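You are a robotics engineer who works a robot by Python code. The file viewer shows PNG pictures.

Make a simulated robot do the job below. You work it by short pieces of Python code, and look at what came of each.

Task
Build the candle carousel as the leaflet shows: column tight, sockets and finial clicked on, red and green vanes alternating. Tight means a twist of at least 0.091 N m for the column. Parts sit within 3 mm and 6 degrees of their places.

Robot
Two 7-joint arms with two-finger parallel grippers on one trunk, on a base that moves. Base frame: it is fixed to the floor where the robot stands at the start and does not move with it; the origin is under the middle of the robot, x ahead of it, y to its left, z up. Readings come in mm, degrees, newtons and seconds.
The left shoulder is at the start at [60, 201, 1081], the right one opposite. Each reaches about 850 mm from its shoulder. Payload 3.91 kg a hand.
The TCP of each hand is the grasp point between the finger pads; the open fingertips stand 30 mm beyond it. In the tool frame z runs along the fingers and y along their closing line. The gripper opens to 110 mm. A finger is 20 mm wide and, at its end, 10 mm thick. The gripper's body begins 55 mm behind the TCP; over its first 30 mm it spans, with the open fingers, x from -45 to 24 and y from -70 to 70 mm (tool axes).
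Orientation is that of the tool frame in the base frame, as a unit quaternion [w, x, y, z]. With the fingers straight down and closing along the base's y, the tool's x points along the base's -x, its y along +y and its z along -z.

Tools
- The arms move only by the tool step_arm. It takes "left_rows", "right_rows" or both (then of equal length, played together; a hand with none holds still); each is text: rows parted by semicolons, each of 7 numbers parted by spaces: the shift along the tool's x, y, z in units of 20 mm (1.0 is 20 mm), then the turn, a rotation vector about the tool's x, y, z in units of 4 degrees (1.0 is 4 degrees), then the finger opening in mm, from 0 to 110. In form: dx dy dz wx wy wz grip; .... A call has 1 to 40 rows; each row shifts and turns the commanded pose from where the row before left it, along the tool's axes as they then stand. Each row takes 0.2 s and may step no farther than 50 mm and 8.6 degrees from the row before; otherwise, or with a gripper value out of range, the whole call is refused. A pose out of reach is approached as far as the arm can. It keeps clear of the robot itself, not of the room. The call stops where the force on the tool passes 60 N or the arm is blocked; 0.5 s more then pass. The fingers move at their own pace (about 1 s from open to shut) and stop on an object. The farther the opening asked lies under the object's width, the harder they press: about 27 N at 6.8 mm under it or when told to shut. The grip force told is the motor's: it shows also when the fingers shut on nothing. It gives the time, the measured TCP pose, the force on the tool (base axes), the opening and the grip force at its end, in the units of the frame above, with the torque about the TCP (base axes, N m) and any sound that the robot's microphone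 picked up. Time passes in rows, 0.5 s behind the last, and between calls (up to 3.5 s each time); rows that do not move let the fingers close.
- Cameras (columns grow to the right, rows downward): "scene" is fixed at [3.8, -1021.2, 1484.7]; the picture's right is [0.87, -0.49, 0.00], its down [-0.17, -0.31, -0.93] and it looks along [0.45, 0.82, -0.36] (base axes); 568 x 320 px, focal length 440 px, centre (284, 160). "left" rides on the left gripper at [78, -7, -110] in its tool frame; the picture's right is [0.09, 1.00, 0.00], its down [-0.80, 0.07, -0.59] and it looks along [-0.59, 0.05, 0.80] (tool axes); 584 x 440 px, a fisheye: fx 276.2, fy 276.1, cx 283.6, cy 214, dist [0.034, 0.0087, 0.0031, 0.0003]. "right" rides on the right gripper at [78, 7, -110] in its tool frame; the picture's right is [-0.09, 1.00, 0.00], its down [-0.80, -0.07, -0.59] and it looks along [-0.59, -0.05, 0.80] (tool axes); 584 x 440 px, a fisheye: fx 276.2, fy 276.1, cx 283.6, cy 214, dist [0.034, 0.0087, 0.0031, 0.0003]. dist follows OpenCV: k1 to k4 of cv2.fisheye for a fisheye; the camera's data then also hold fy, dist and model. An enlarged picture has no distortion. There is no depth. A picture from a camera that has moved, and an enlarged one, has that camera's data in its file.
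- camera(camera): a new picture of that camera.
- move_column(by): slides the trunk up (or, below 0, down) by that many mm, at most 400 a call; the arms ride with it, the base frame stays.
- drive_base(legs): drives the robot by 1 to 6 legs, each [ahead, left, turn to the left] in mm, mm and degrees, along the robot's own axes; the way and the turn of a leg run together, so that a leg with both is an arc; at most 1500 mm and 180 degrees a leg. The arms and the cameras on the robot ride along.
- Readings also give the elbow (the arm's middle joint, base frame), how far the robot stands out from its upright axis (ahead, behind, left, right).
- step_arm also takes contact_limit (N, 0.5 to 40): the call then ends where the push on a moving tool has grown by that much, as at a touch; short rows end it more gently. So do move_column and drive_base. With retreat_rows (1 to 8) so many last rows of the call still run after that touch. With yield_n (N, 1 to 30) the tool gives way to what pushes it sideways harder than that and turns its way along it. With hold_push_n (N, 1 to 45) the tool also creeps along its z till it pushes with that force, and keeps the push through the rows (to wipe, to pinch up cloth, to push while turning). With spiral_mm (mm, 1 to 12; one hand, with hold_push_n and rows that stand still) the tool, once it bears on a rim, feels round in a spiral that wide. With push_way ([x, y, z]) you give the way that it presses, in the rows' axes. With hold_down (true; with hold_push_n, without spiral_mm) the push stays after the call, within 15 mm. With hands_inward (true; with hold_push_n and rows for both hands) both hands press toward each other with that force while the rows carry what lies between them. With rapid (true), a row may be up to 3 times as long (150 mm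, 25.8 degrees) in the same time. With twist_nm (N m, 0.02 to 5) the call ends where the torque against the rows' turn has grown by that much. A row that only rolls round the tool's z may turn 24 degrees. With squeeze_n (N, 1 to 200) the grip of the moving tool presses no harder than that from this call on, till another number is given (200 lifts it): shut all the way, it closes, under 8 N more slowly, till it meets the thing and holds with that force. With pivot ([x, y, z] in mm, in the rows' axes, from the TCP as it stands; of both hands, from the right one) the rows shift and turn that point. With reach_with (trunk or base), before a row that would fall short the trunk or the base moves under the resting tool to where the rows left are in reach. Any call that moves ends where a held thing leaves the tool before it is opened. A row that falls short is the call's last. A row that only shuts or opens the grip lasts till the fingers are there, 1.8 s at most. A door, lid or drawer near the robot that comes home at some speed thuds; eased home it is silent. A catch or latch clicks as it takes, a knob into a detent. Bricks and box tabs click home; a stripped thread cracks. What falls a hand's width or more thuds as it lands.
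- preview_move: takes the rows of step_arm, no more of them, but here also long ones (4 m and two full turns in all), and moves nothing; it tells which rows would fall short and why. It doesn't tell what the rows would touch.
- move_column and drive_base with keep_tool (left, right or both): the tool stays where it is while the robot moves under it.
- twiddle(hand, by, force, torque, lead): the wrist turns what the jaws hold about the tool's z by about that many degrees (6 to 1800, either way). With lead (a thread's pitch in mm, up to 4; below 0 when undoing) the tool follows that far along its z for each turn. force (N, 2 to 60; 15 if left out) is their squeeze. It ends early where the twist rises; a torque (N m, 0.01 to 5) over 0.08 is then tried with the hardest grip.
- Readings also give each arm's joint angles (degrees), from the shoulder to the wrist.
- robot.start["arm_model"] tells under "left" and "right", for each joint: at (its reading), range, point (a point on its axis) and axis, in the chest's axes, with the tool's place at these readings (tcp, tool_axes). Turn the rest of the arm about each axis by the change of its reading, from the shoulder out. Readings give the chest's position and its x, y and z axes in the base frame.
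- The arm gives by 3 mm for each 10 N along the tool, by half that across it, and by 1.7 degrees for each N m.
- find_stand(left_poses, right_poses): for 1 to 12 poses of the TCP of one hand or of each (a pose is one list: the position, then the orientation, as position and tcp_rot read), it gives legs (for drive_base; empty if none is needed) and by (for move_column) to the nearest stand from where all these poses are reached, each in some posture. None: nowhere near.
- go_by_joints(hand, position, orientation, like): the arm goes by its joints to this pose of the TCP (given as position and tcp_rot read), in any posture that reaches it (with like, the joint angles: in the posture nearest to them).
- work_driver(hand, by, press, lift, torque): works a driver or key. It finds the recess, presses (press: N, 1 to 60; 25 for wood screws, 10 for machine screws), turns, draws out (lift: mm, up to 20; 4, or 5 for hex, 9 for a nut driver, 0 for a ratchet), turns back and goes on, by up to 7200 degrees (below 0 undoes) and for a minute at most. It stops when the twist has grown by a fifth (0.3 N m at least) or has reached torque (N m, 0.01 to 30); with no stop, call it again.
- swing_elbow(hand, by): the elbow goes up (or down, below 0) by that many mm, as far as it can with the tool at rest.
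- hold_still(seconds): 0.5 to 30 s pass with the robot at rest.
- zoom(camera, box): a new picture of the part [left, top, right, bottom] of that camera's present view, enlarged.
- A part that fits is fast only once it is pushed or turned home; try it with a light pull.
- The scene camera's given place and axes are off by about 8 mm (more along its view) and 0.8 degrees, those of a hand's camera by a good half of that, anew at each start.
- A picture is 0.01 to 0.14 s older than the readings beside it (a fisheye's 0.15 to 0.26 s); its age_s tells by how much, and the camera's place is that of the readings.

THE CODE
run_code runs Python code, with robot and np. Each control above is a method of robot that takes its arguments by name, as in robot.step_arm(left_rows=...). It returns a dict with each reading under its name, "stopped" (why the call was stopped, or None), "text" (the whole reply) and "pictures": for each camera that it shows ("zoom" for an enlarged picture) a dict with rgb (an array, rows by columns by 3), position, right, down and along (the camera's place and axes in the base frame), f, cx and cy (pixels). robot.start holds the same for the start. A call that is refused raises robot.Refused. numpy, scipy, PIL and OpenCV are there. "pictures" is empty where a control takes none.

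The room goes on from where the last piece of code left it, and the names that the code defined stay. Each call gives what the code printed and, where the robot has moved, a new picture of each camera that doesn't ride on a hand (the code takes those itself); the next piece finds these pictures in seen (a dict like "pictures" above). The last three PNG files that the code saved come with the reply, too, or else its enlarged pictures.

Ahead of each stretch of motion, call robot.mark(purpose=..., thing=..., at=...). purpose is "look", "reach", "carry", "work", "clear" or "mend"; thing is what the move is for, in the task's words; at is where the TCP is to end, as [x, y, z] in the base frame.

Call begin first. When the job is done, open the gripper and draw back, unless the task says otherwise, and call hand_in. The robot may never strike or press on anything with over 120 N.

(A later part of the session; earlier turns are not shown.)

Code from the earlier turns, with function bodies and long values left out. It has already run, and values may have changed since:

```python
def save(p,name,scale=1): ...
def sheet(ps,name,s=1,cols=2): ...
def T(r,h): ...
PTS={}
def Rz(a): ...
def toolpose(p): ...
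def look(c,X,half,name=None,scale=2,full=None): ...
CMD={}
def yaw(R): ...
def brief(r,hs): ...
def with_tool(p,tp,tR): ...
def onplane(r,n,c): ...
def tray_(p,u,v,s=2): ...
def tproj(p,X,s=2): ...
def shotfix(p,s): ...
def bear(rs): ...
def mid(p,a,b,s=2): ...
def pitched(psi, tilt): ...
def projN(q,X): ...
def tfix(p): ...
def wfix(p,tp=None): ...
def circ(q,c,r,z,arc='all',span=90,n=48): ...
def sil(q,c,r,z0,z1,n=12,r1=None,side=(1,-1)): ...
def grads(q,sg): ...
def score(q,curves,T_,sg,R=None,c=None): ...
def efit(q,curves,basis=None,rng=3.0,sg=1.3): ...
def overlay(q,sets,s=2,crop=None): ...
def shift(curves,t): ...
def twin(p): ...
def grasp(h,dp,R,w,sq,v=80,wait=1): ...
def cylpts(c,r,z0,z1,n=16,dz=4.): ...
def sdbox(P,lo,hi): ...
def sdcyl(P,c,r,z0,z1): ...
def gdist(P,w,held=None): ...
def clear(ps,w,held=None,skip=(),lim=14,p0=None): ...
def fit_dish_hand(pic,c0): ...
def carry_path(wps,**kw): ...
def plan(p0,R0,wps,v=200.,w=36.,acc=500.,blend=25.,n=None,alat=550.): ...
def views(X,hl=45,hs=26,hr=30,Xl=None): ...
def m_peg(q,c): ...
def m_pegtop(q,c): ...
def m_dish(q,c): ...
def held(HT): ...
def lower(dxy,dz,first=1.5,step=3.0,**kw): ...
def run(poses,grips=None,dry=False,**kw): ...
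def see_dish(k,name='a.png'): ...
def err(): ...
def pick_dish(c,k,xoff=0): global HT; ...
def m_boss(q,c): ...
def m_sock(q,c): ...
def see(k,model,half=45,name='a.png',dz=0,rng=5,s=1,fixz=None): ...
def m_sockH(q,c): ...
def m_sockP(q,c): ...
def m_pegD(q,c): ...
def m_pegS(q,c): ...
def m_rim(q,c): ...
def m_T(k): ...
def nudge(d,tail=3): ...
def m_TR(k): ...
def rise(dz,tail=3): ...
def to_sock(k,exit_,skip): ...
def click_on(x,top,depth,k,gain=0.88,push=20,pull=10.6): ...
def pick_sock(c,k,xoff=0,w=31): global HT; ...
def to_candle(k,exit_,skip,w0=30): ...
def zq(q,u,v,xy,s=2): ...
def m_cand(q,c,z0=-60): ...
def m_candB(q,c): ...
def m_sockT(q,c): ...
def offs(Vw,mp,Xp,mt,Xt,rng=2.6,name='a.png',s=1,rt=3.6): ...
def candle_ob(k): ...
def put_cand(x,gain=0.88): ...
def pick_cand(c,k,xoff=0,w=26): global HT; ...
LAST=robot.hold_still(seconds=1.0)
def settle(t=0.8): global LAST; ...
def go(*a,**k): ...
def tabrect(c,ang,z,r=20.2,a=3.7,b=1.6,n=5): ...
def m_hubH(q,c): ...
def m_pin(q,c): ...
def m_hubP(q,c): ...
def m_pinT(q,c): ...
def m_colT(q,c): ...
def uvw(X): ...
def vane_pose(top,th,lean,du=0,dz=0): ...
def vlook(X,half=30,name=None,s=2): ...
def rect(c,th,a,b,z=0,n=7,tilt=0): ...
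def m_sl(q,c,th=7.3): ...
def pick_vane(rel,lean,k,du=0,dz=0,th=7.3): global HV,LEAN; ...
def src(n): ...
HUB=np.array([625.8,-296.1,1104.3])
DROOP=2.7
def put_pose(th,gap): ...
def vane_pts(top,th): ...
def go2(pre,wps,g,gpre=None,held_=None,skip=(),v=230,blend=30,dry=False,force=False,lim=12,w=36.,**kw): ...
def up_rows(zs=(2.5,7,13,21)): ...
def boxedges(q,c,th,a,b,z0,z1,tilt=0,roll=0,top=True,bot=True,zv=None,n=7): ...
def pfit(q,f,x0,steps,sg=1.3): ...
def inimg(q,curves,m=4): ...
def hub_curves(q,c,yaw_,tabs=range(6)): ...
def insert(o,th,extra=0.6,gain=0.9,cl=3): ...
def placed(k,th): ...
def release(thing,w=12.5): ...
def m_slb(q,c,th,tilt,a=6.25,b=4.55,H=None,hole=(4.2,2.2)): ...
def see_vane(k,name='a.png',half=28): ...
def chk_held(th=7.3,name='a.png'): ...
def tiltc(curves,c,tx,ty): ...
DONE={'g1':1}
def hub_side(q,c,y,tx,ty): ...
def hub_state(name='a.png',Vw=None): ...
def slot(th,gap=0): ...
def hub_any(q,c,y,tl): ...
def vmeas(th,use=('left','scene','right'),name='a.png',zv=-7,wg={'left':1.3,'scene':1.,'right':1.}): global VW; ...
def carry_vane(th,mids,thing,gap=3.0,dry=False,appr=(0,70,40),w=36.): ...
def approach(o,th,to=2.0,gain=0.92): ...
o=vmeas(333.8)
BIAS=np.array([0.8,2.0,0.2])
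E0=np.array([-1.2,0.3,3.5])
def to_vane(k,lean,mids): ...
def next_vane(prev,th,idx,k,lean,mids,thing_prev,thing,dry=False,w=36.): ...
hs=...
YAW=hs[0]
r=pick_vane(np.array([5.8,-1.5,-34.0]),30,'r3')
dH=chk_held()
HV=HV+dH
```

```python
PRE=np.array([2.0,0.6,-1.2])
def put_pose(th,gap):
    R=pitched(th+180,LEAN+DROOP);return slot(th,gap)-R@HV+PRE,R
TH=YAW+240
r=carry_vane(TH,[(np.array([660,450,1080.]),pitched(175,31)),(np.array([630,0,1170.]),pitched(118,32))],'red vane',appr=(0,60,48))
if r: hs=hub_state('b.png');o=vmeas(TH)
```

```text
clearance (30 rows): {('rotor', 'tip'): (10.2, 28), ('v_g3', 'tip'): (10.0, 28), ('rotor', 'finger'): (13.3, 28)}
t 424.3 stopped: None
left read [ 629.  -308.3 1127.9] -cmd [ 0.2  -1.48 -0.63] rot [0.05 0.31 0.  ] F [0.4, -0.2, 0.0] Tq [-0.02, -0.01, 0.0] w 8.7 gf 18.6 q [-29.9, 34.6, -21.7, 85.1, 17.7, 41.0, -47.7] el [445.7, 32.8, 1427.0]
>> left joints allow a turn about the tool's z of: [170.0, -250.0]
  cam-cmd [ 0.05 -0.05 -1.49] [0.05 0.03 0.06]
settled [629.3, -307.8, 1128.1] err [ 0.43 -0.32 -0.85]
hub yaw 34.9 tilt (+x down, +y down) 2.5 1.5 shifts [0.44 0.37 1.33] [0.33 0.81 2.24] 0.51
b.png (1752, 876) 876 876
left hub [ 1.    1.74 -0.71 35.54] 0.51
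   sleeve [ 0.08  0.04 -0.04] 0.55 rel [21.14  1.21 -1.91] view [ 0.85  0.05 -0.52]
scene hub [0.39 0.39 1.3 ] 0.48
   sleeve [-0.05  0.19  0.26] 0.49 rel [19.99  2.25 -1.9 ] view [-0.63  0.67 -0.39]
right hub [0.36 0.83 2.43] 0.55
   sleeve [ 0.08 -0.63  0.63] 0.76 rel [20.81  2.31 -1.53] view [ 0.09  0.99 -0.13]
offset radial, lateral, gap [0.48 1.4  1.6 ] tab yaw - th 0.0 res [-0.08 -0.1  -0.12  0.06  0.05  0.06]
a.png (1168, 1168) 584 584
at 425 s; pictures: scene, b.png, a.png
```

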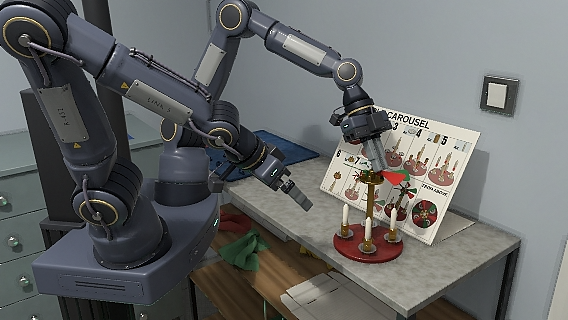

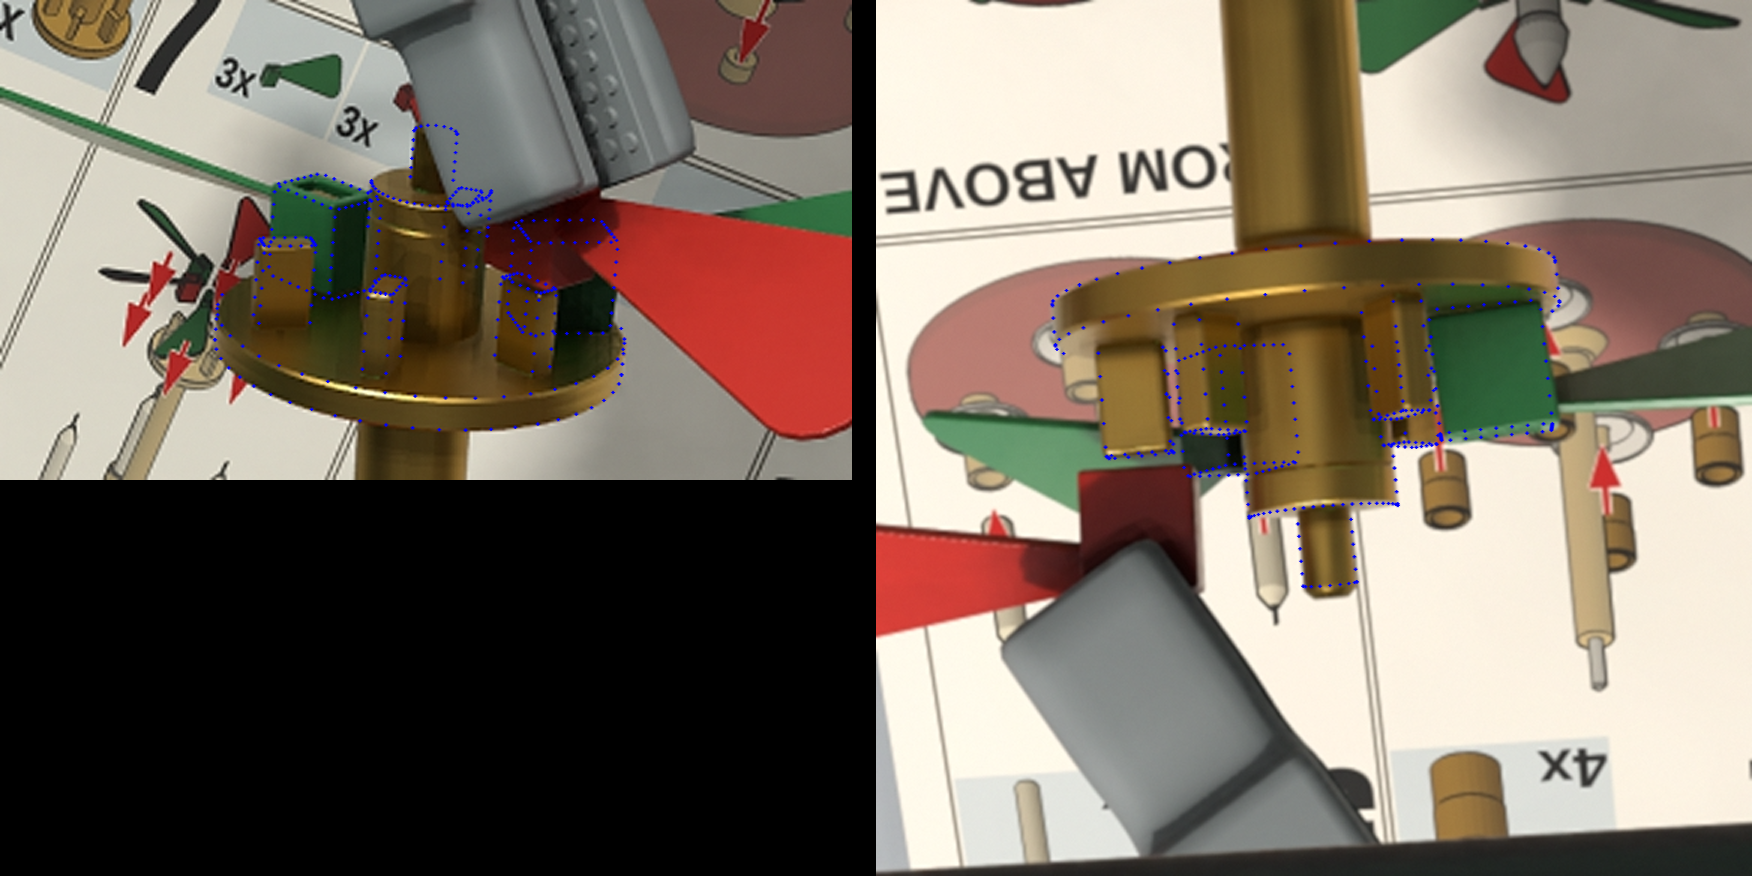

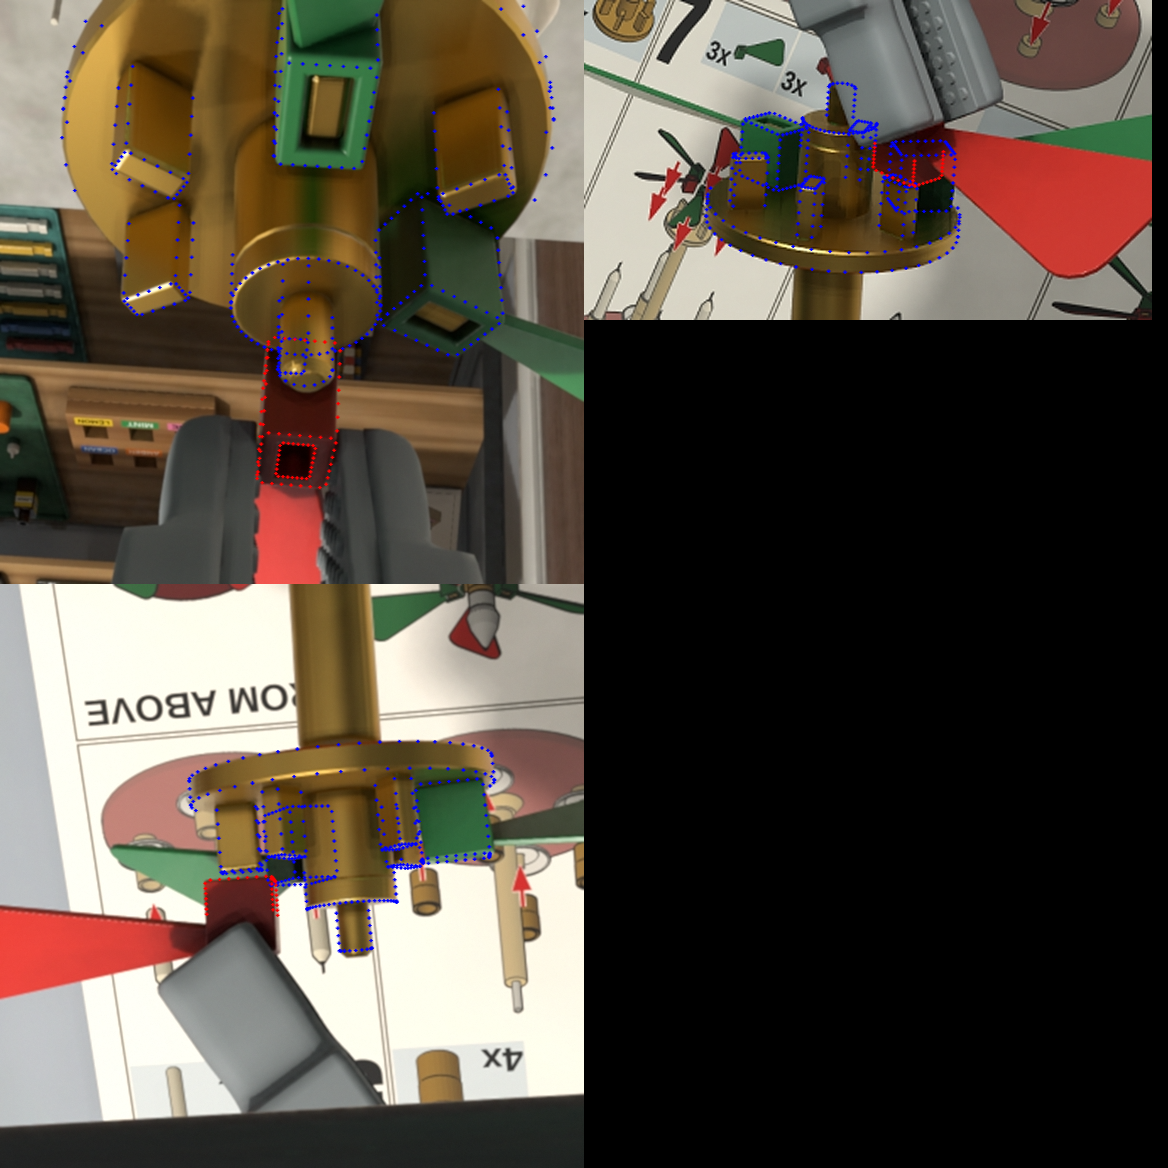

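```python
def insert(o,th,extra=1.2,gain=0.92,cl=3):
    d=-Rz(th)@[o[0],o[1],0]*gain;p,R=CMD['left'];dz=o[2]+12.8+extra
    zs=([0.15*o[2],0.45*o[2]] if np.linalg.norm(d)>0.8 else [0.35*o[2]]);zs+=list(np.linspace(zs[-1],dz,int(np.ceil((dz-zs[-1])/2.6))+1)[1:])
    r=run({'left':[(p+d-[0,0,z],R) for z in zs]},contact_limit=cl);r=settle(0.5)
    print('sank',p[2]-CMD['left'][0][2],'of',dz,'mean F',r.get('left_mean force'));return r
def vshow(th): sheet(list(views(HUB+Rz(th)[:,0]*10+[0,0,-14],hl=62,hs=28,hr=40).values()),'a.png')
r=insert(o,TH);vshow(TH)
```

```text
t 427.1 stopped: None
left read [ 628.8 -308.1 1113.9] -cmd [ 1.32 -1.61  0.97] rot [ 0.05  0.27 -0.15] F [-0.3, 0.6, 0.5] Tq [-0.04, -0.02, -0.01] w 8.7 gf 17.5 q [-29.0, 35.3, -20.9, 86.4, 18.2, 38.9, -48.8] el [450.5, 29.9, 1418.8]
>> left joints allow a turn about the tool's z of: [170.0, -250.0]
  cam-cmd [ 1.44 -1.15  1.82] [ 0.01  0.01 -0.01]
sank 15.599088269234471 of 15.59908826923447 mean F [0.43, 0.29, -0.25]
a.png (1168, 1168) 584 584
at 428 s; pictures: scene, a.png
```

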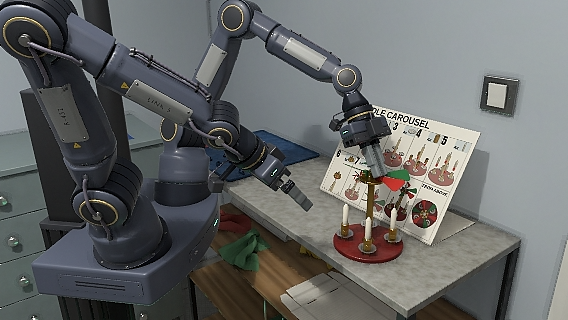

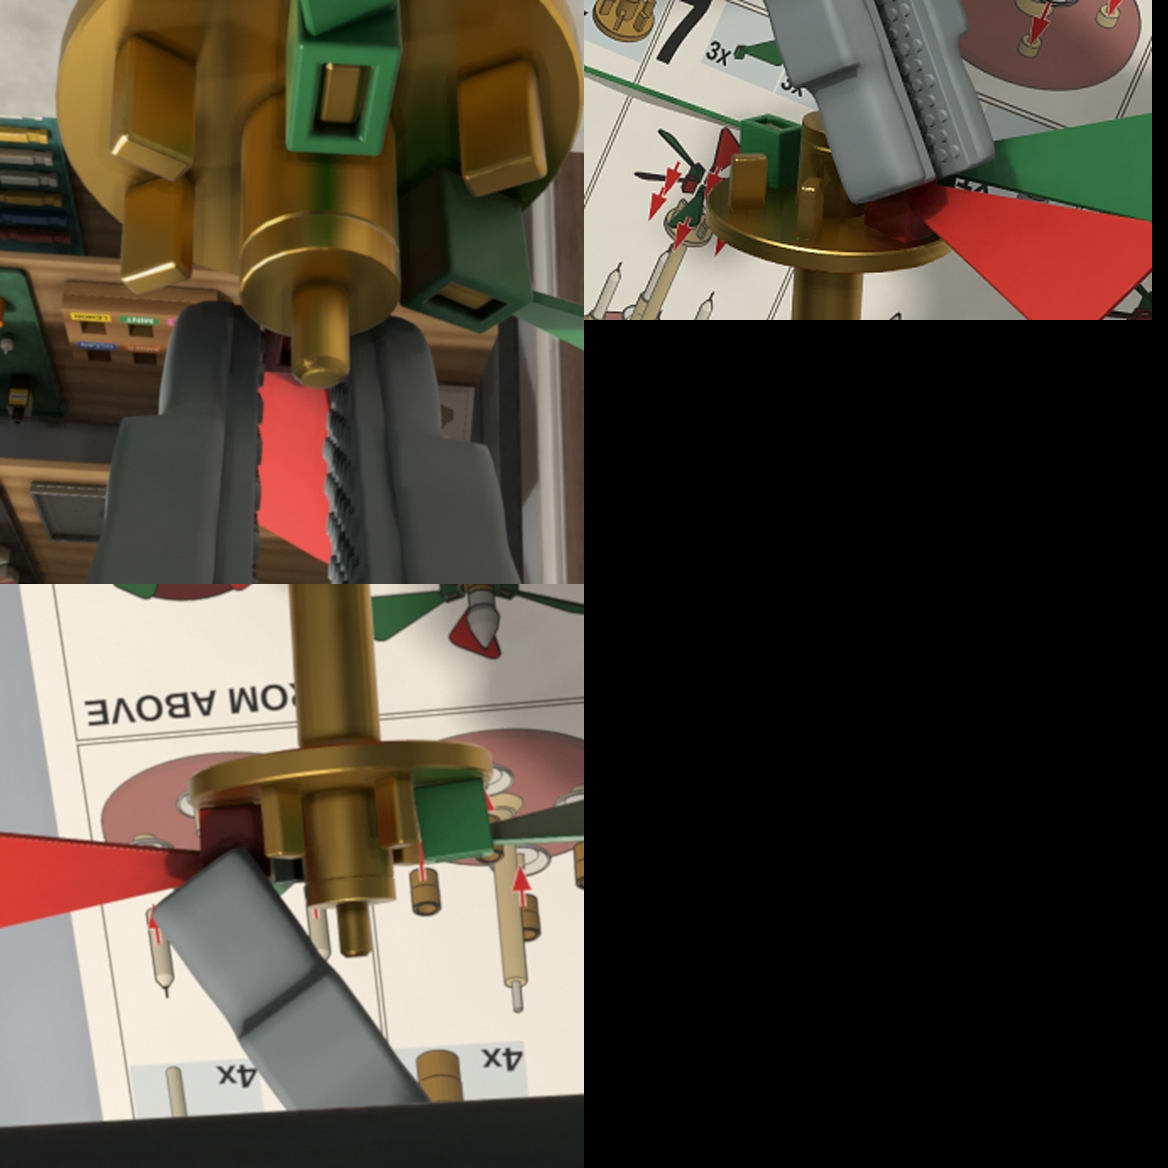

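```python
p,R=CMD['left'];r=run({'left':[(p-[0,0,1.0],R),(p-[0,0,2.0],R)]},contact_limit=3);r=settle(0.5);print(r.get('left_mean force'));vshow(TH)
```

```text
t 428.2 stopped: None
left read [ 627.8 -308.5 1113.1] -cmd [ 0.32 -2.01  2.17] rot [0.05 0.31 0.  ] F [-0.8, 0.5, 0.6] Tq [0.01, -0.03, 0.02] w 8.7 gf 18.2 q [-28.8, 35.4, -20.7, 86.6, 18.3, 38.6, -48.9] el [451.3, 30.6, 1422.5]
>> left joints allow a turn about the tool's z of: [170.0, -250.0]
  cam-cmd [ 0.18 -0.19  0.95] [ 0.14 -0.07  0.11]
[0.09, 0.68, 0.95]
a.png (1168, 1168) 584 584
at 429 s; pictures: scene, a.png
```

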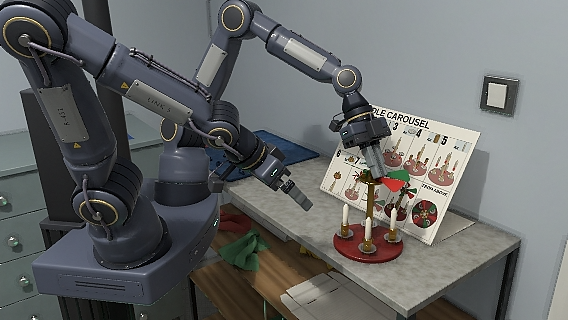

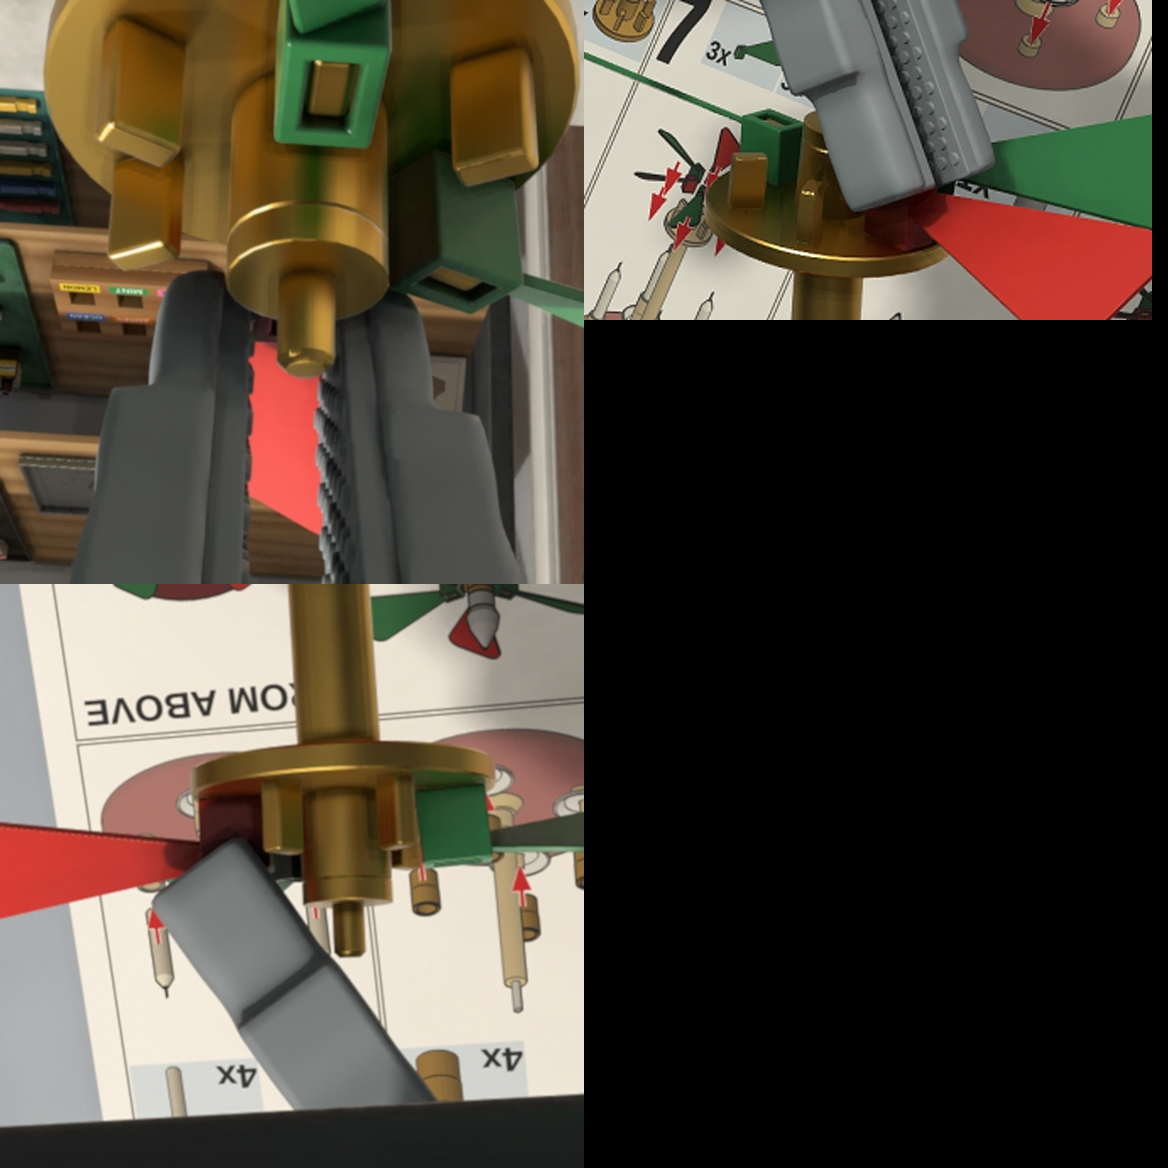

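```python
BIAS=np.array([2.0,-1.1,0.5]);E0=np.array([2.0,0.2,3.0])
mids=[(np.array([610,-150,1170.]),pitched(112,22)),(np.array([490,470,1060.]),pitched(180,-25))]
next_vane('r3',TH,4,'r1',-30,mids,'red vane','red vane',dry=True)
r=next_vane('r3',TH,4,'r1',-30,mids,'red vane','red vane')
def see_top(k,name='a.png'):
    pic=look('left',PTS[k],28);q=twin(pic);tp=(toolpose(pic)[0]+T(LAST,'left')[0])/2;c=PTS[k]+BIAS-tp
    t,s_,v=efit(q,m_sl(q,c),basis=np.eye(3)[:2],rng=4);c=c+t
    for dd in (-4,-2,0,2,4):
        x,s_=pfit(q,lambda x:rect(c+v*dd+[x[0],x[1],0],x[2],6.25,4.55,tilt=3)+rect(c+v*dd+[x[0],x[1],0],x[2],4.2,2.2,tilt=3),[0,0,7.3],[.2,.2,1.5]);print(dd,round(s_,3),x)
        if dd==0: X=c+[x[0],x[1],0];y=x[2]
    print('rel',X,'world',X+tp,'yaw',y)
    save(overlay(q,[(m_sl(q,X,y),(0,255,255))],1.5),name);return X
if r: X=see_top('r1');hs=hub_state('b.png')
```

```text
clearance (29 rows): {('v_g3', 'tip'): (1.2, 0), ('r1', 'tip'): (3.3, 27)}
NOT MOVED {('v_g3', 'tip'): (1.2, 0)} 29
29 rows: every row is in reach
t 429.6 stopped: None
left read [ 628.2 -307.9 1111.4] -cmd [ 0.72 -1.41  0.47] rot [0.13 0.24 0.03] F [-0.3, 0.6, 0.1] Tq [-0.02, -0.01, 0.04] w 12.8 gf 0.0 q [-28.8, 35.4, -20.7, 86.6, 18.3, 38.6, -48.9] el [451.3, 30.6, 1422.5]
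>> left joints allow a turn about the tool's z of: [170.0, -250.0]
  cam-cmd [0.5  0.31 0.6 ] [0.29 0.03 0.03]
clearance (29 rows): {('v_g3', 'tip'): (1.2, 0), ('r1', 'tip'): (3.3, 27)}
NOT MOVED {('v_g3', 'tip'): (1.2, 0)} 29
29 rows: every row is in reach
at 430 s; pictures: scene
```

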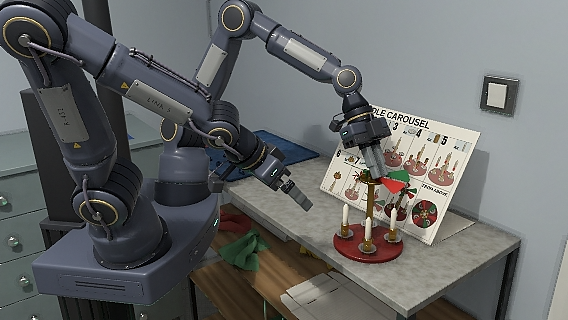

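```python
def leave_to(prev,k,lean,mids,thing,w=36.):
    pre,wps,pg=to_vane(k,lean,mids)
    robot.mark(purpose='reach',thing=thing,at=[float(a) for a in pg-[0,0,9]])
    return go2(pre,wps,lambda a:12.5 if a[0][1]<-200 else 18,gpre=[12.5]*3,skip=('rotor','column','v_'+prev),w=w,force=True)
r=leave_to('r3','r1',-30,mids,'red vane')
if r: X=see_top('r1');hs=hub_state('b.png')
```

```text
clearance (29 rows): {('v_g3', 'tip'): (1.2, 0), ('r1', 'tip'): (3.3, 27)}
t 436.6 stopped: None
left read [467.7 585.9 958. ] -cmd [-0.36  0.15  3.33] rot [-0.08  0.07 -0.04] F [0.0, -0.6, -0.6] Tq [0.02, 0.02, -0.01] w 17.7 gf 0.0 q [-46.0, -53.9, -109.1, 70.3, -68.5, 95.9, -22.4] el [317.9, 445.5, 1254.9]
>> left joints allow a turn about the tool's z of: [150.0, -200.0]
  cam-cmd [ 0.62 -0.18  2.57] [ 0.03  0.   -0.22]
settled [467.6, 585.6, 958.1] err [ 0.04 -0.31  3.05]
-4 0.607 [-0.2   0.09  7.55]
-2 0.599 [0.01 0.31 7.5 ]
0 0.624 [-0.01  0.26  7.79]
2 0.61 [-0.04  0.25  7.84]
4 0.565 [-0.04  0.22  8.1 ]
rel [-11.38  -1.56 -34.54] world [456.72 583.87 923.19] yaw 7.787816192006496
a.png (876, 876)
hub yaw 35.2 tilt (+x down, +y down) 2.4 -1.2 shifts [0.68 0.12 1.26] [0.28 0.23 1.82] 0.53
b.png (1752, 876) 876 876
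at 438 s; pictures: scene, a.png, b.png
```

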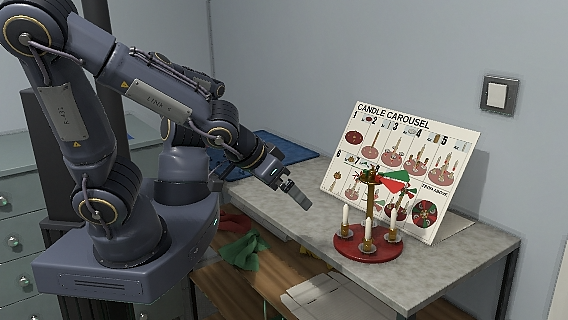

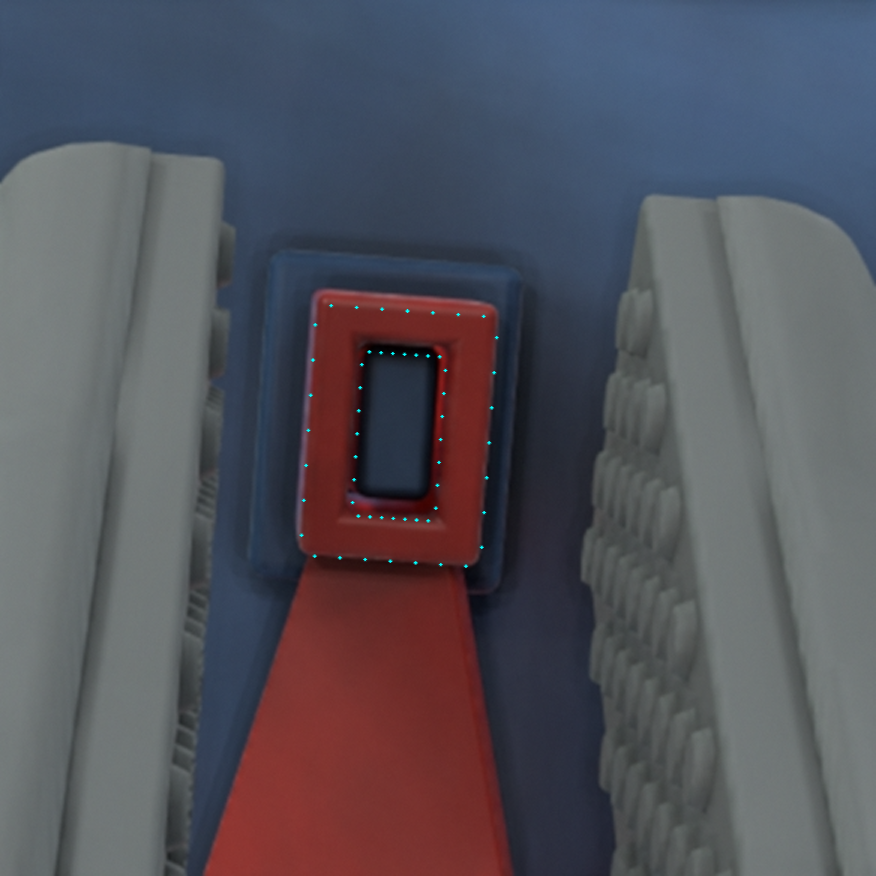

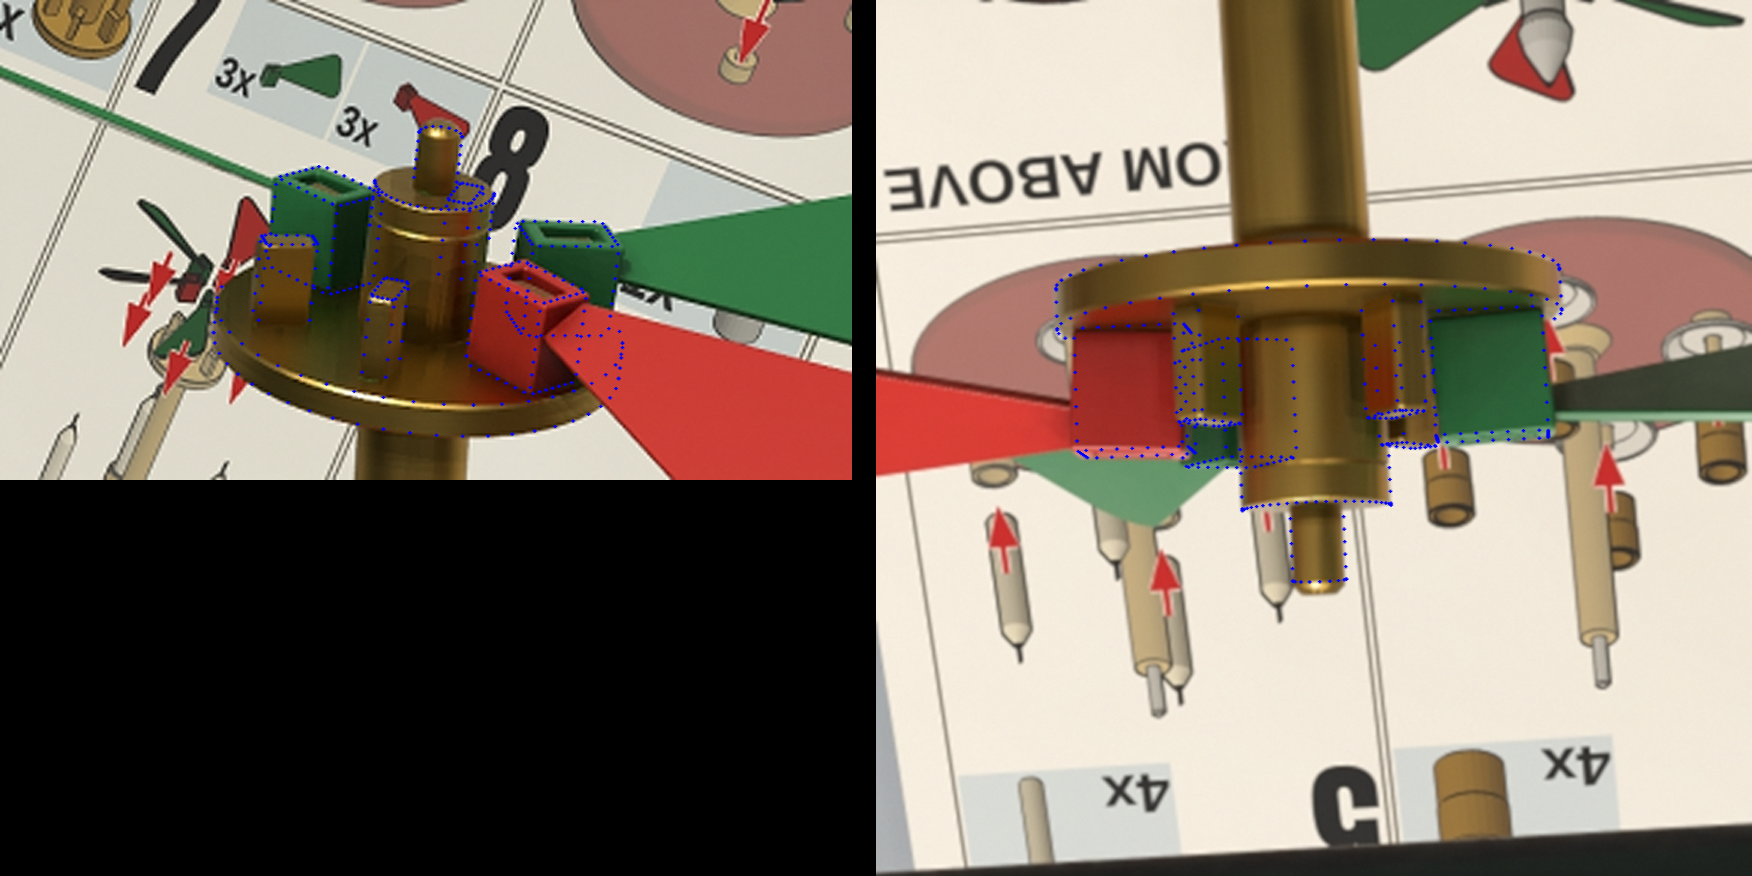

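```python
YAW=hs[0];TILT=hs[1:].copy()
r=pick_vane(np.array([-11.45,-1.56,-34.5]),-30,'r1')
def chk_top(name='a.png'):
    pic=look('left',held(HV),28);q=twin(pic);R=toolpose(pic)[1];c=R@HV
    f=lambda x:rect(c+[x[0],x[1],0],x[2],6.25,4.55,tilt=3)[0::2]*0+rect(c+[x[0],x[1],0],x[2],6.25,4.55,tilt=3)+rect(c+[x[0],x[1],0],x[2],4.2,2.2,tilt=3)
    t,s_,v=efit(q,f([0,0,7.3]),basis=np.eye(3)[:2],rng=2);x,s_=pfit(q,f,[t[0],t[1],7.3],[.2,.2,1.5]);t=np.r_[x[:2],0];print('held',x,'tool',R.T@t,round(s_,2))
    save(overlay(q,[(f(x),(0,255,255))],1.5),name);return R.T@t
dH=chk_top();HV=HV+dH
TH=YAW+120;PRE=np.array([1.2,0.6,-0.5])
mids=[(np.array([490,480,1070.]),pitched(170,-29)),(np.array([545,150,1150.]),pitched(80,-28))]
carry_vane(TH,mids,'red vane',appr=(-5,45,48),dry=True)
```

```text
move [-0.55 -0.16 -9.02]
t 439.3 stopped: None
left read [466.7 586.5 948.8] -cmd [-0.81  0.92  3.15] rot [ 0.05 -0.14 -0.07] F [0.3, 0.2, -0.7] Tq [-0.03, -0.01, 0.02] w 8.3 gf 18.7 q [-46.2, -54.6, -109.6, 70.7, -69.0, 94.9, -21.6] el [320.1, 449.6, 1247.2]
>> left joints allow a turn about the tool's z of: [150.0, -200.0]
  cam-cmd [-1.07 -0.18  3.14] [ 0.16 -0.12 -0.06]
held [-0.21 -0.25  7.37] tool [ 0.21 -0.23  0.12] 0.54
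a.png (876, 876)
clearance (40 rows): {('rotor', 'tip'): (6.3, 38), ('v_g1', 'tip'): (14.1, 38)}
NOT MOVED {} 40
40 rows: every row is in reach
at 440 s; pictures: scene, a.png
```

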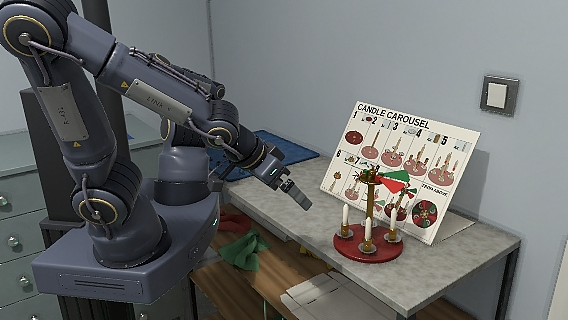

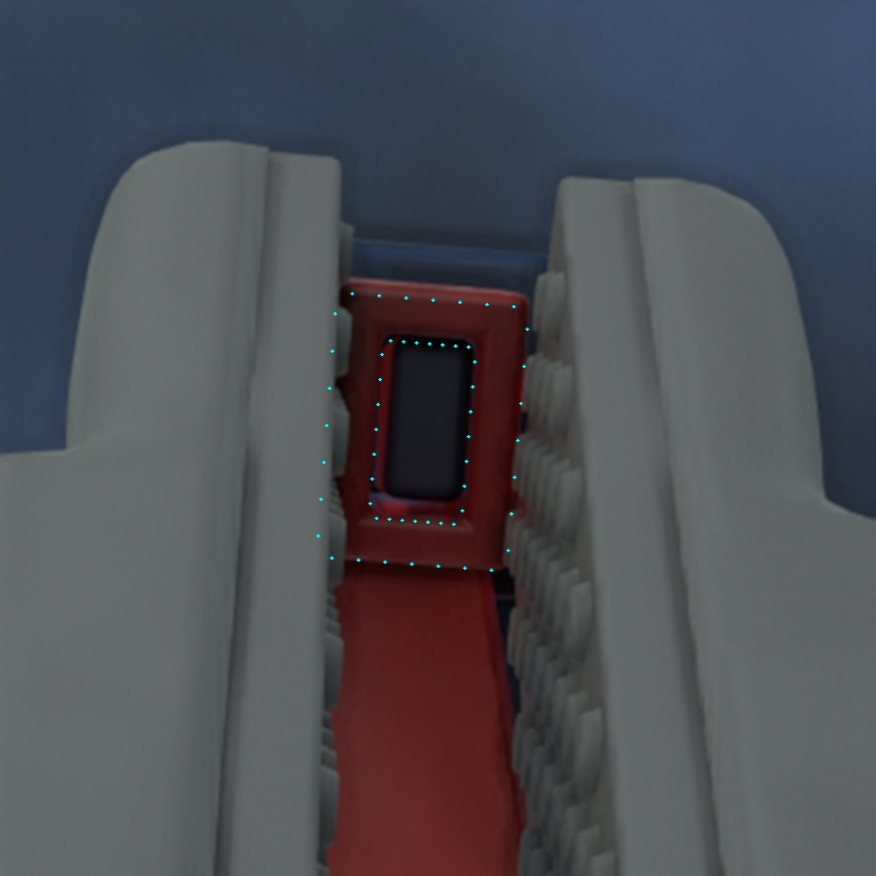

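```python
mids=[(np.array([490,470,1070.]),pitched(162,-29)),(np.array([545,130,1150.]),pitched(68,-28))]
r=carry_vane(TH,mids,'red vane',appr=(-5,45,48),w=38)
if r: hs=hub_state('b.png');o=vmeas(TH)
```

```text
clearance (38 rows): {('rotor', 'tip'): (6.3, 36), ('v_g1', 'tip'): (14.1, 36)}
t 448.4 stopped: None
left read [ 599.1 -284.5 1132.5] -cmd [-0.22 -1.56  2.25] rot [0.05 0.07 0.24] F [-0.6, -0.3, 0.4] Tq [-0.01, 0.0, -0.02] w 8.3 gf 18.4 q [-40.5, 34.3, -15.4, 89.2, -35.2, 50.0, -121.1] el [413.2, 27.2, 1435.1]
>> left joints allow a turn about the tool's z of: [60.0, -360.0]
  cam-cmd [-0.96 -1.12  1.64] [ 0.03  0.04 -0.02]
settled [599.1, -284.7, 1132.6] err [-0.59 -1.55  2.  ]
hub yaw 34.9 tilt (+x down, +y down) 2.2 -1.3 shifts [0.7  0.12 1.29] [0.5  1.05 3.27] 0.48
b.png (1752, 876) 876 876
left hub [ 1.03  0.44  0.13 35.34] 0.45
   sleeve [ 0.36 -0.17 -0.02] 0.53 rel [20.24  1.4   1.45] view [ 0.05  0.05 -1.  ]
scene hub [0.63 0.1  1.13] 0.47
   sleeve [-1.01  0.57 -0.5 ] 0.62 rel [20.61  0.51  1.46] view [-0.24 -0.89 -0.38]
right hub [0.49 1.08 3.22] 0.51
   sleeve [-0.02 -0.16 -0.19] 0.6 rel [19.4   0.75  1.76] view [-0.87 -0.47 -0.13]
offset radial, lateral, gap [0.05 1.32 4.35] tab yaw - th 0.0 res [ 0.26 -0.14  0.38 -0.02  0.02  0.05]
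a.png (1168, 1168) 584 584
at 449 s; pictures: scene, b.png, a.png
```

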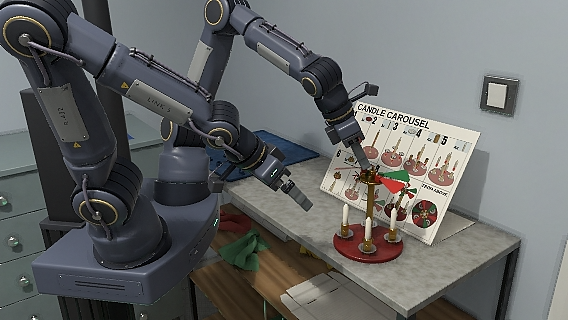

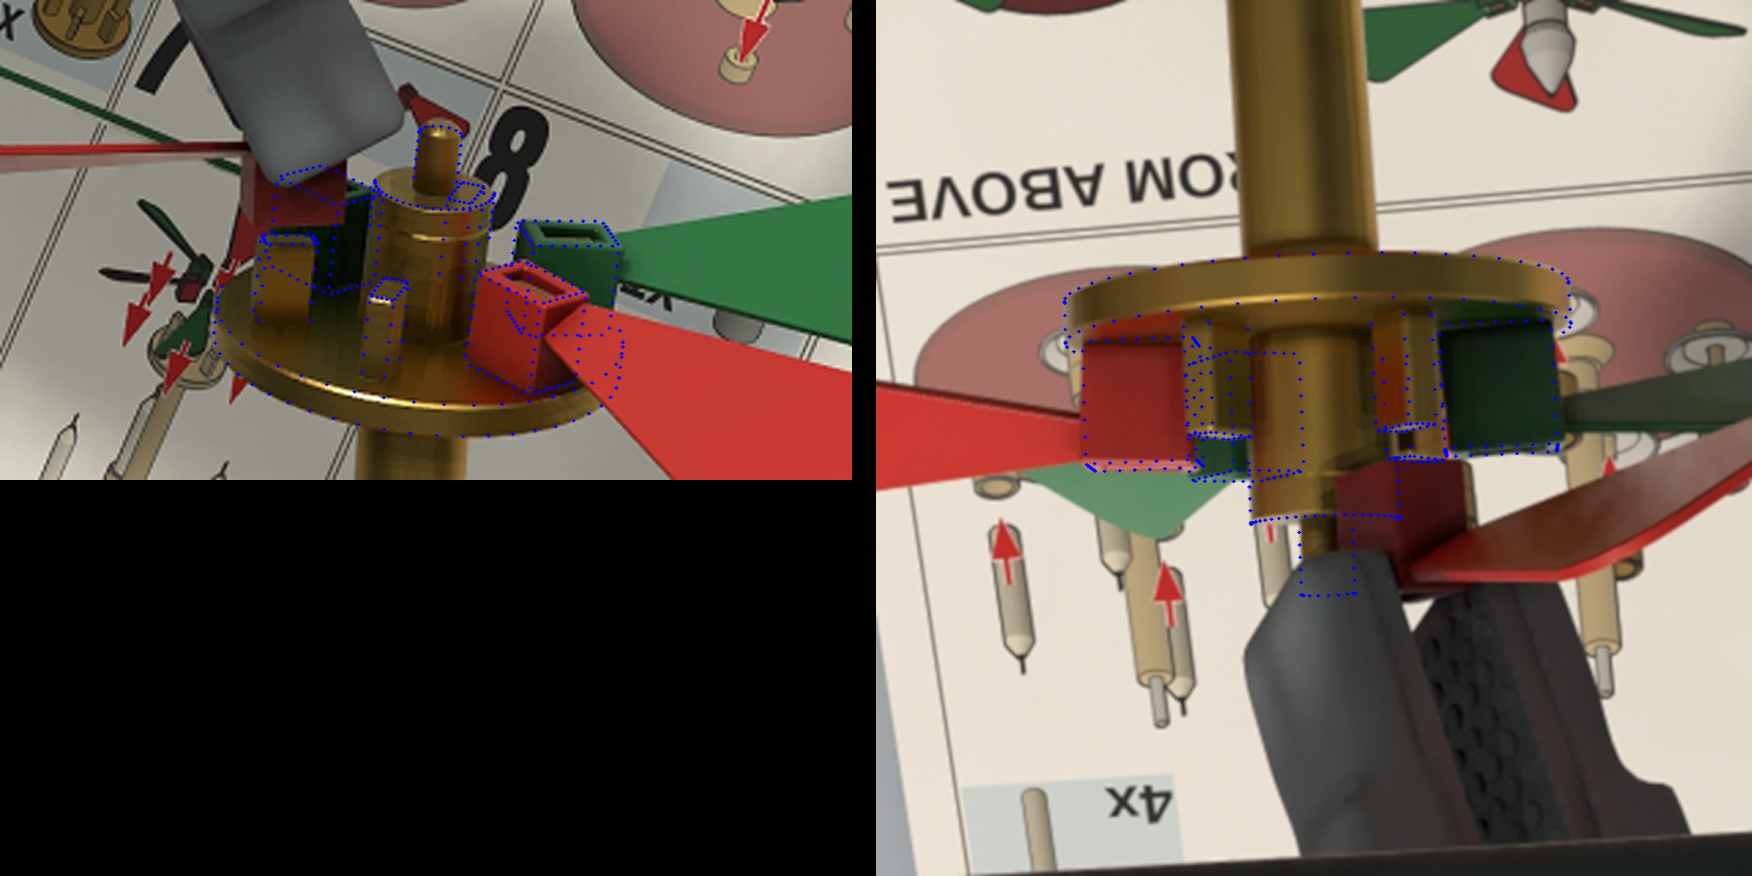

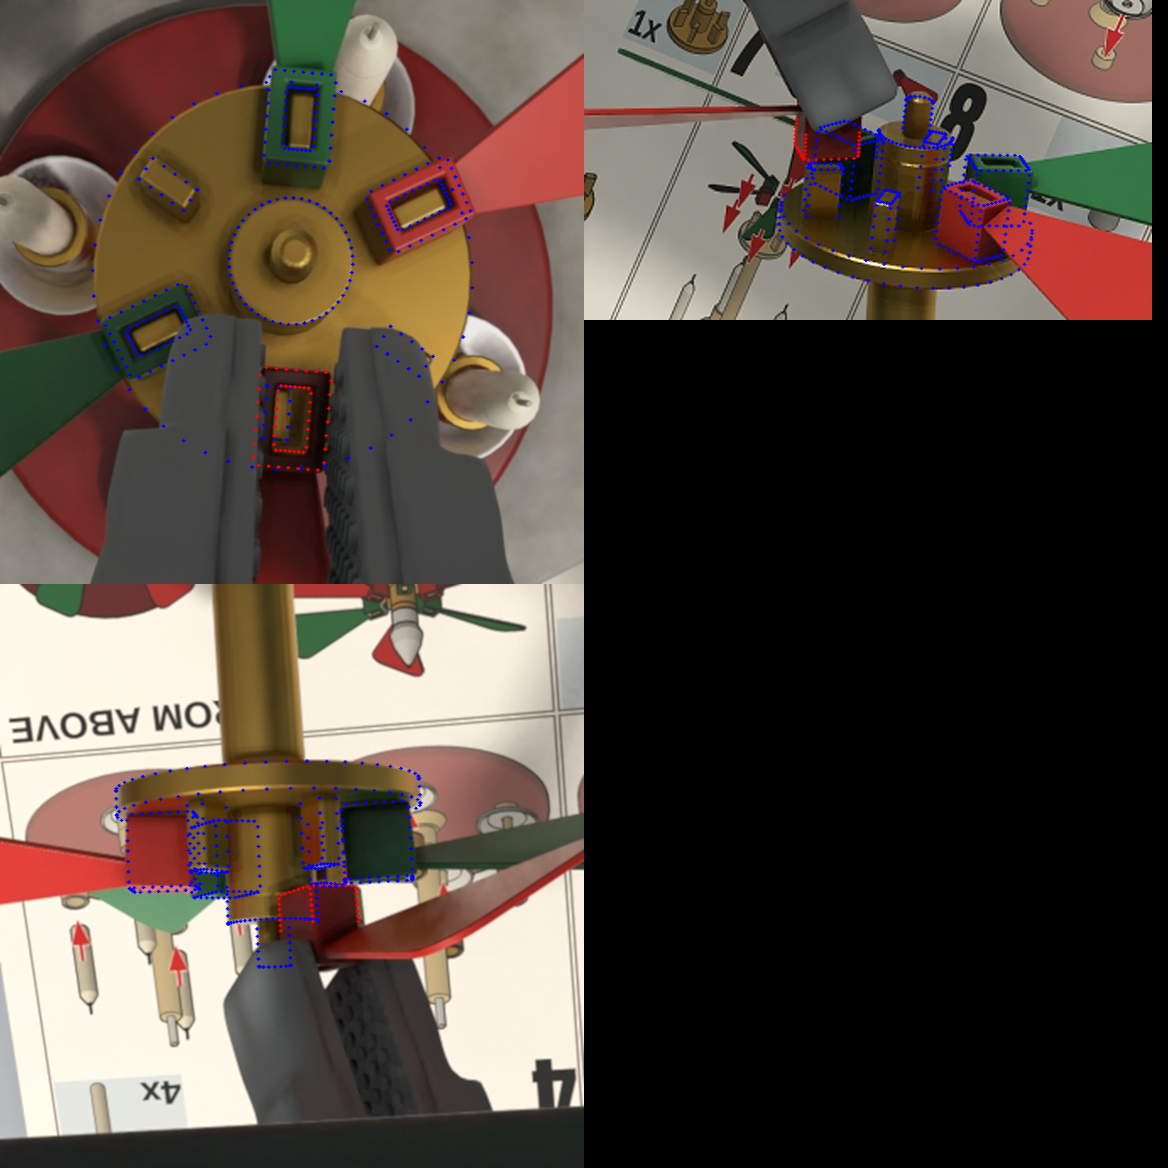

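```python
r=insert(o,TH,extra=2.0);vshow(TH)
```

```text
t 451.9 stopped: stopped in row 9 (left hand): the force on the tool changed by as much as was asked; the commanded pose now lies on the row's line, as far along as the tool got
left read [ 600.9 -283.2 1113.9] -cmd [ 1.03 -1.35  2.8 ] rot [0.07 0.04 0.1 ] F [-0.6, -0.9, 0.0] Tq [0.02, 0.02, -0.01] w 8.3 gf 18.6 q [-40.0, 35.3, -15.8, 91.2, -36.2, 47.0, -119.7] el [416.0, 18.8, 1434.7]
>> left joints allow a turn about the tool's z of: [60.0, -360.0] | stopped in row 9 (left hand): the force on the tool changed by as much as was asked; the commanded pose now lies on the row's line, as far along as the tool got
  cam-cmd [ 0.84 -0.71  1.72] [-0.01  0.1   0.02]
  resync [ 600.8  -282.88 1113.36]
  cmd kept [ 599.87 -281.85 1111.36]
sank 18.889492943155574 of 19.151949199421896 mean F [-0.52, 0.4, -0.06]
a.png (1168, 1168) 584 584
at 452 s; pictures: scene, a.png
```

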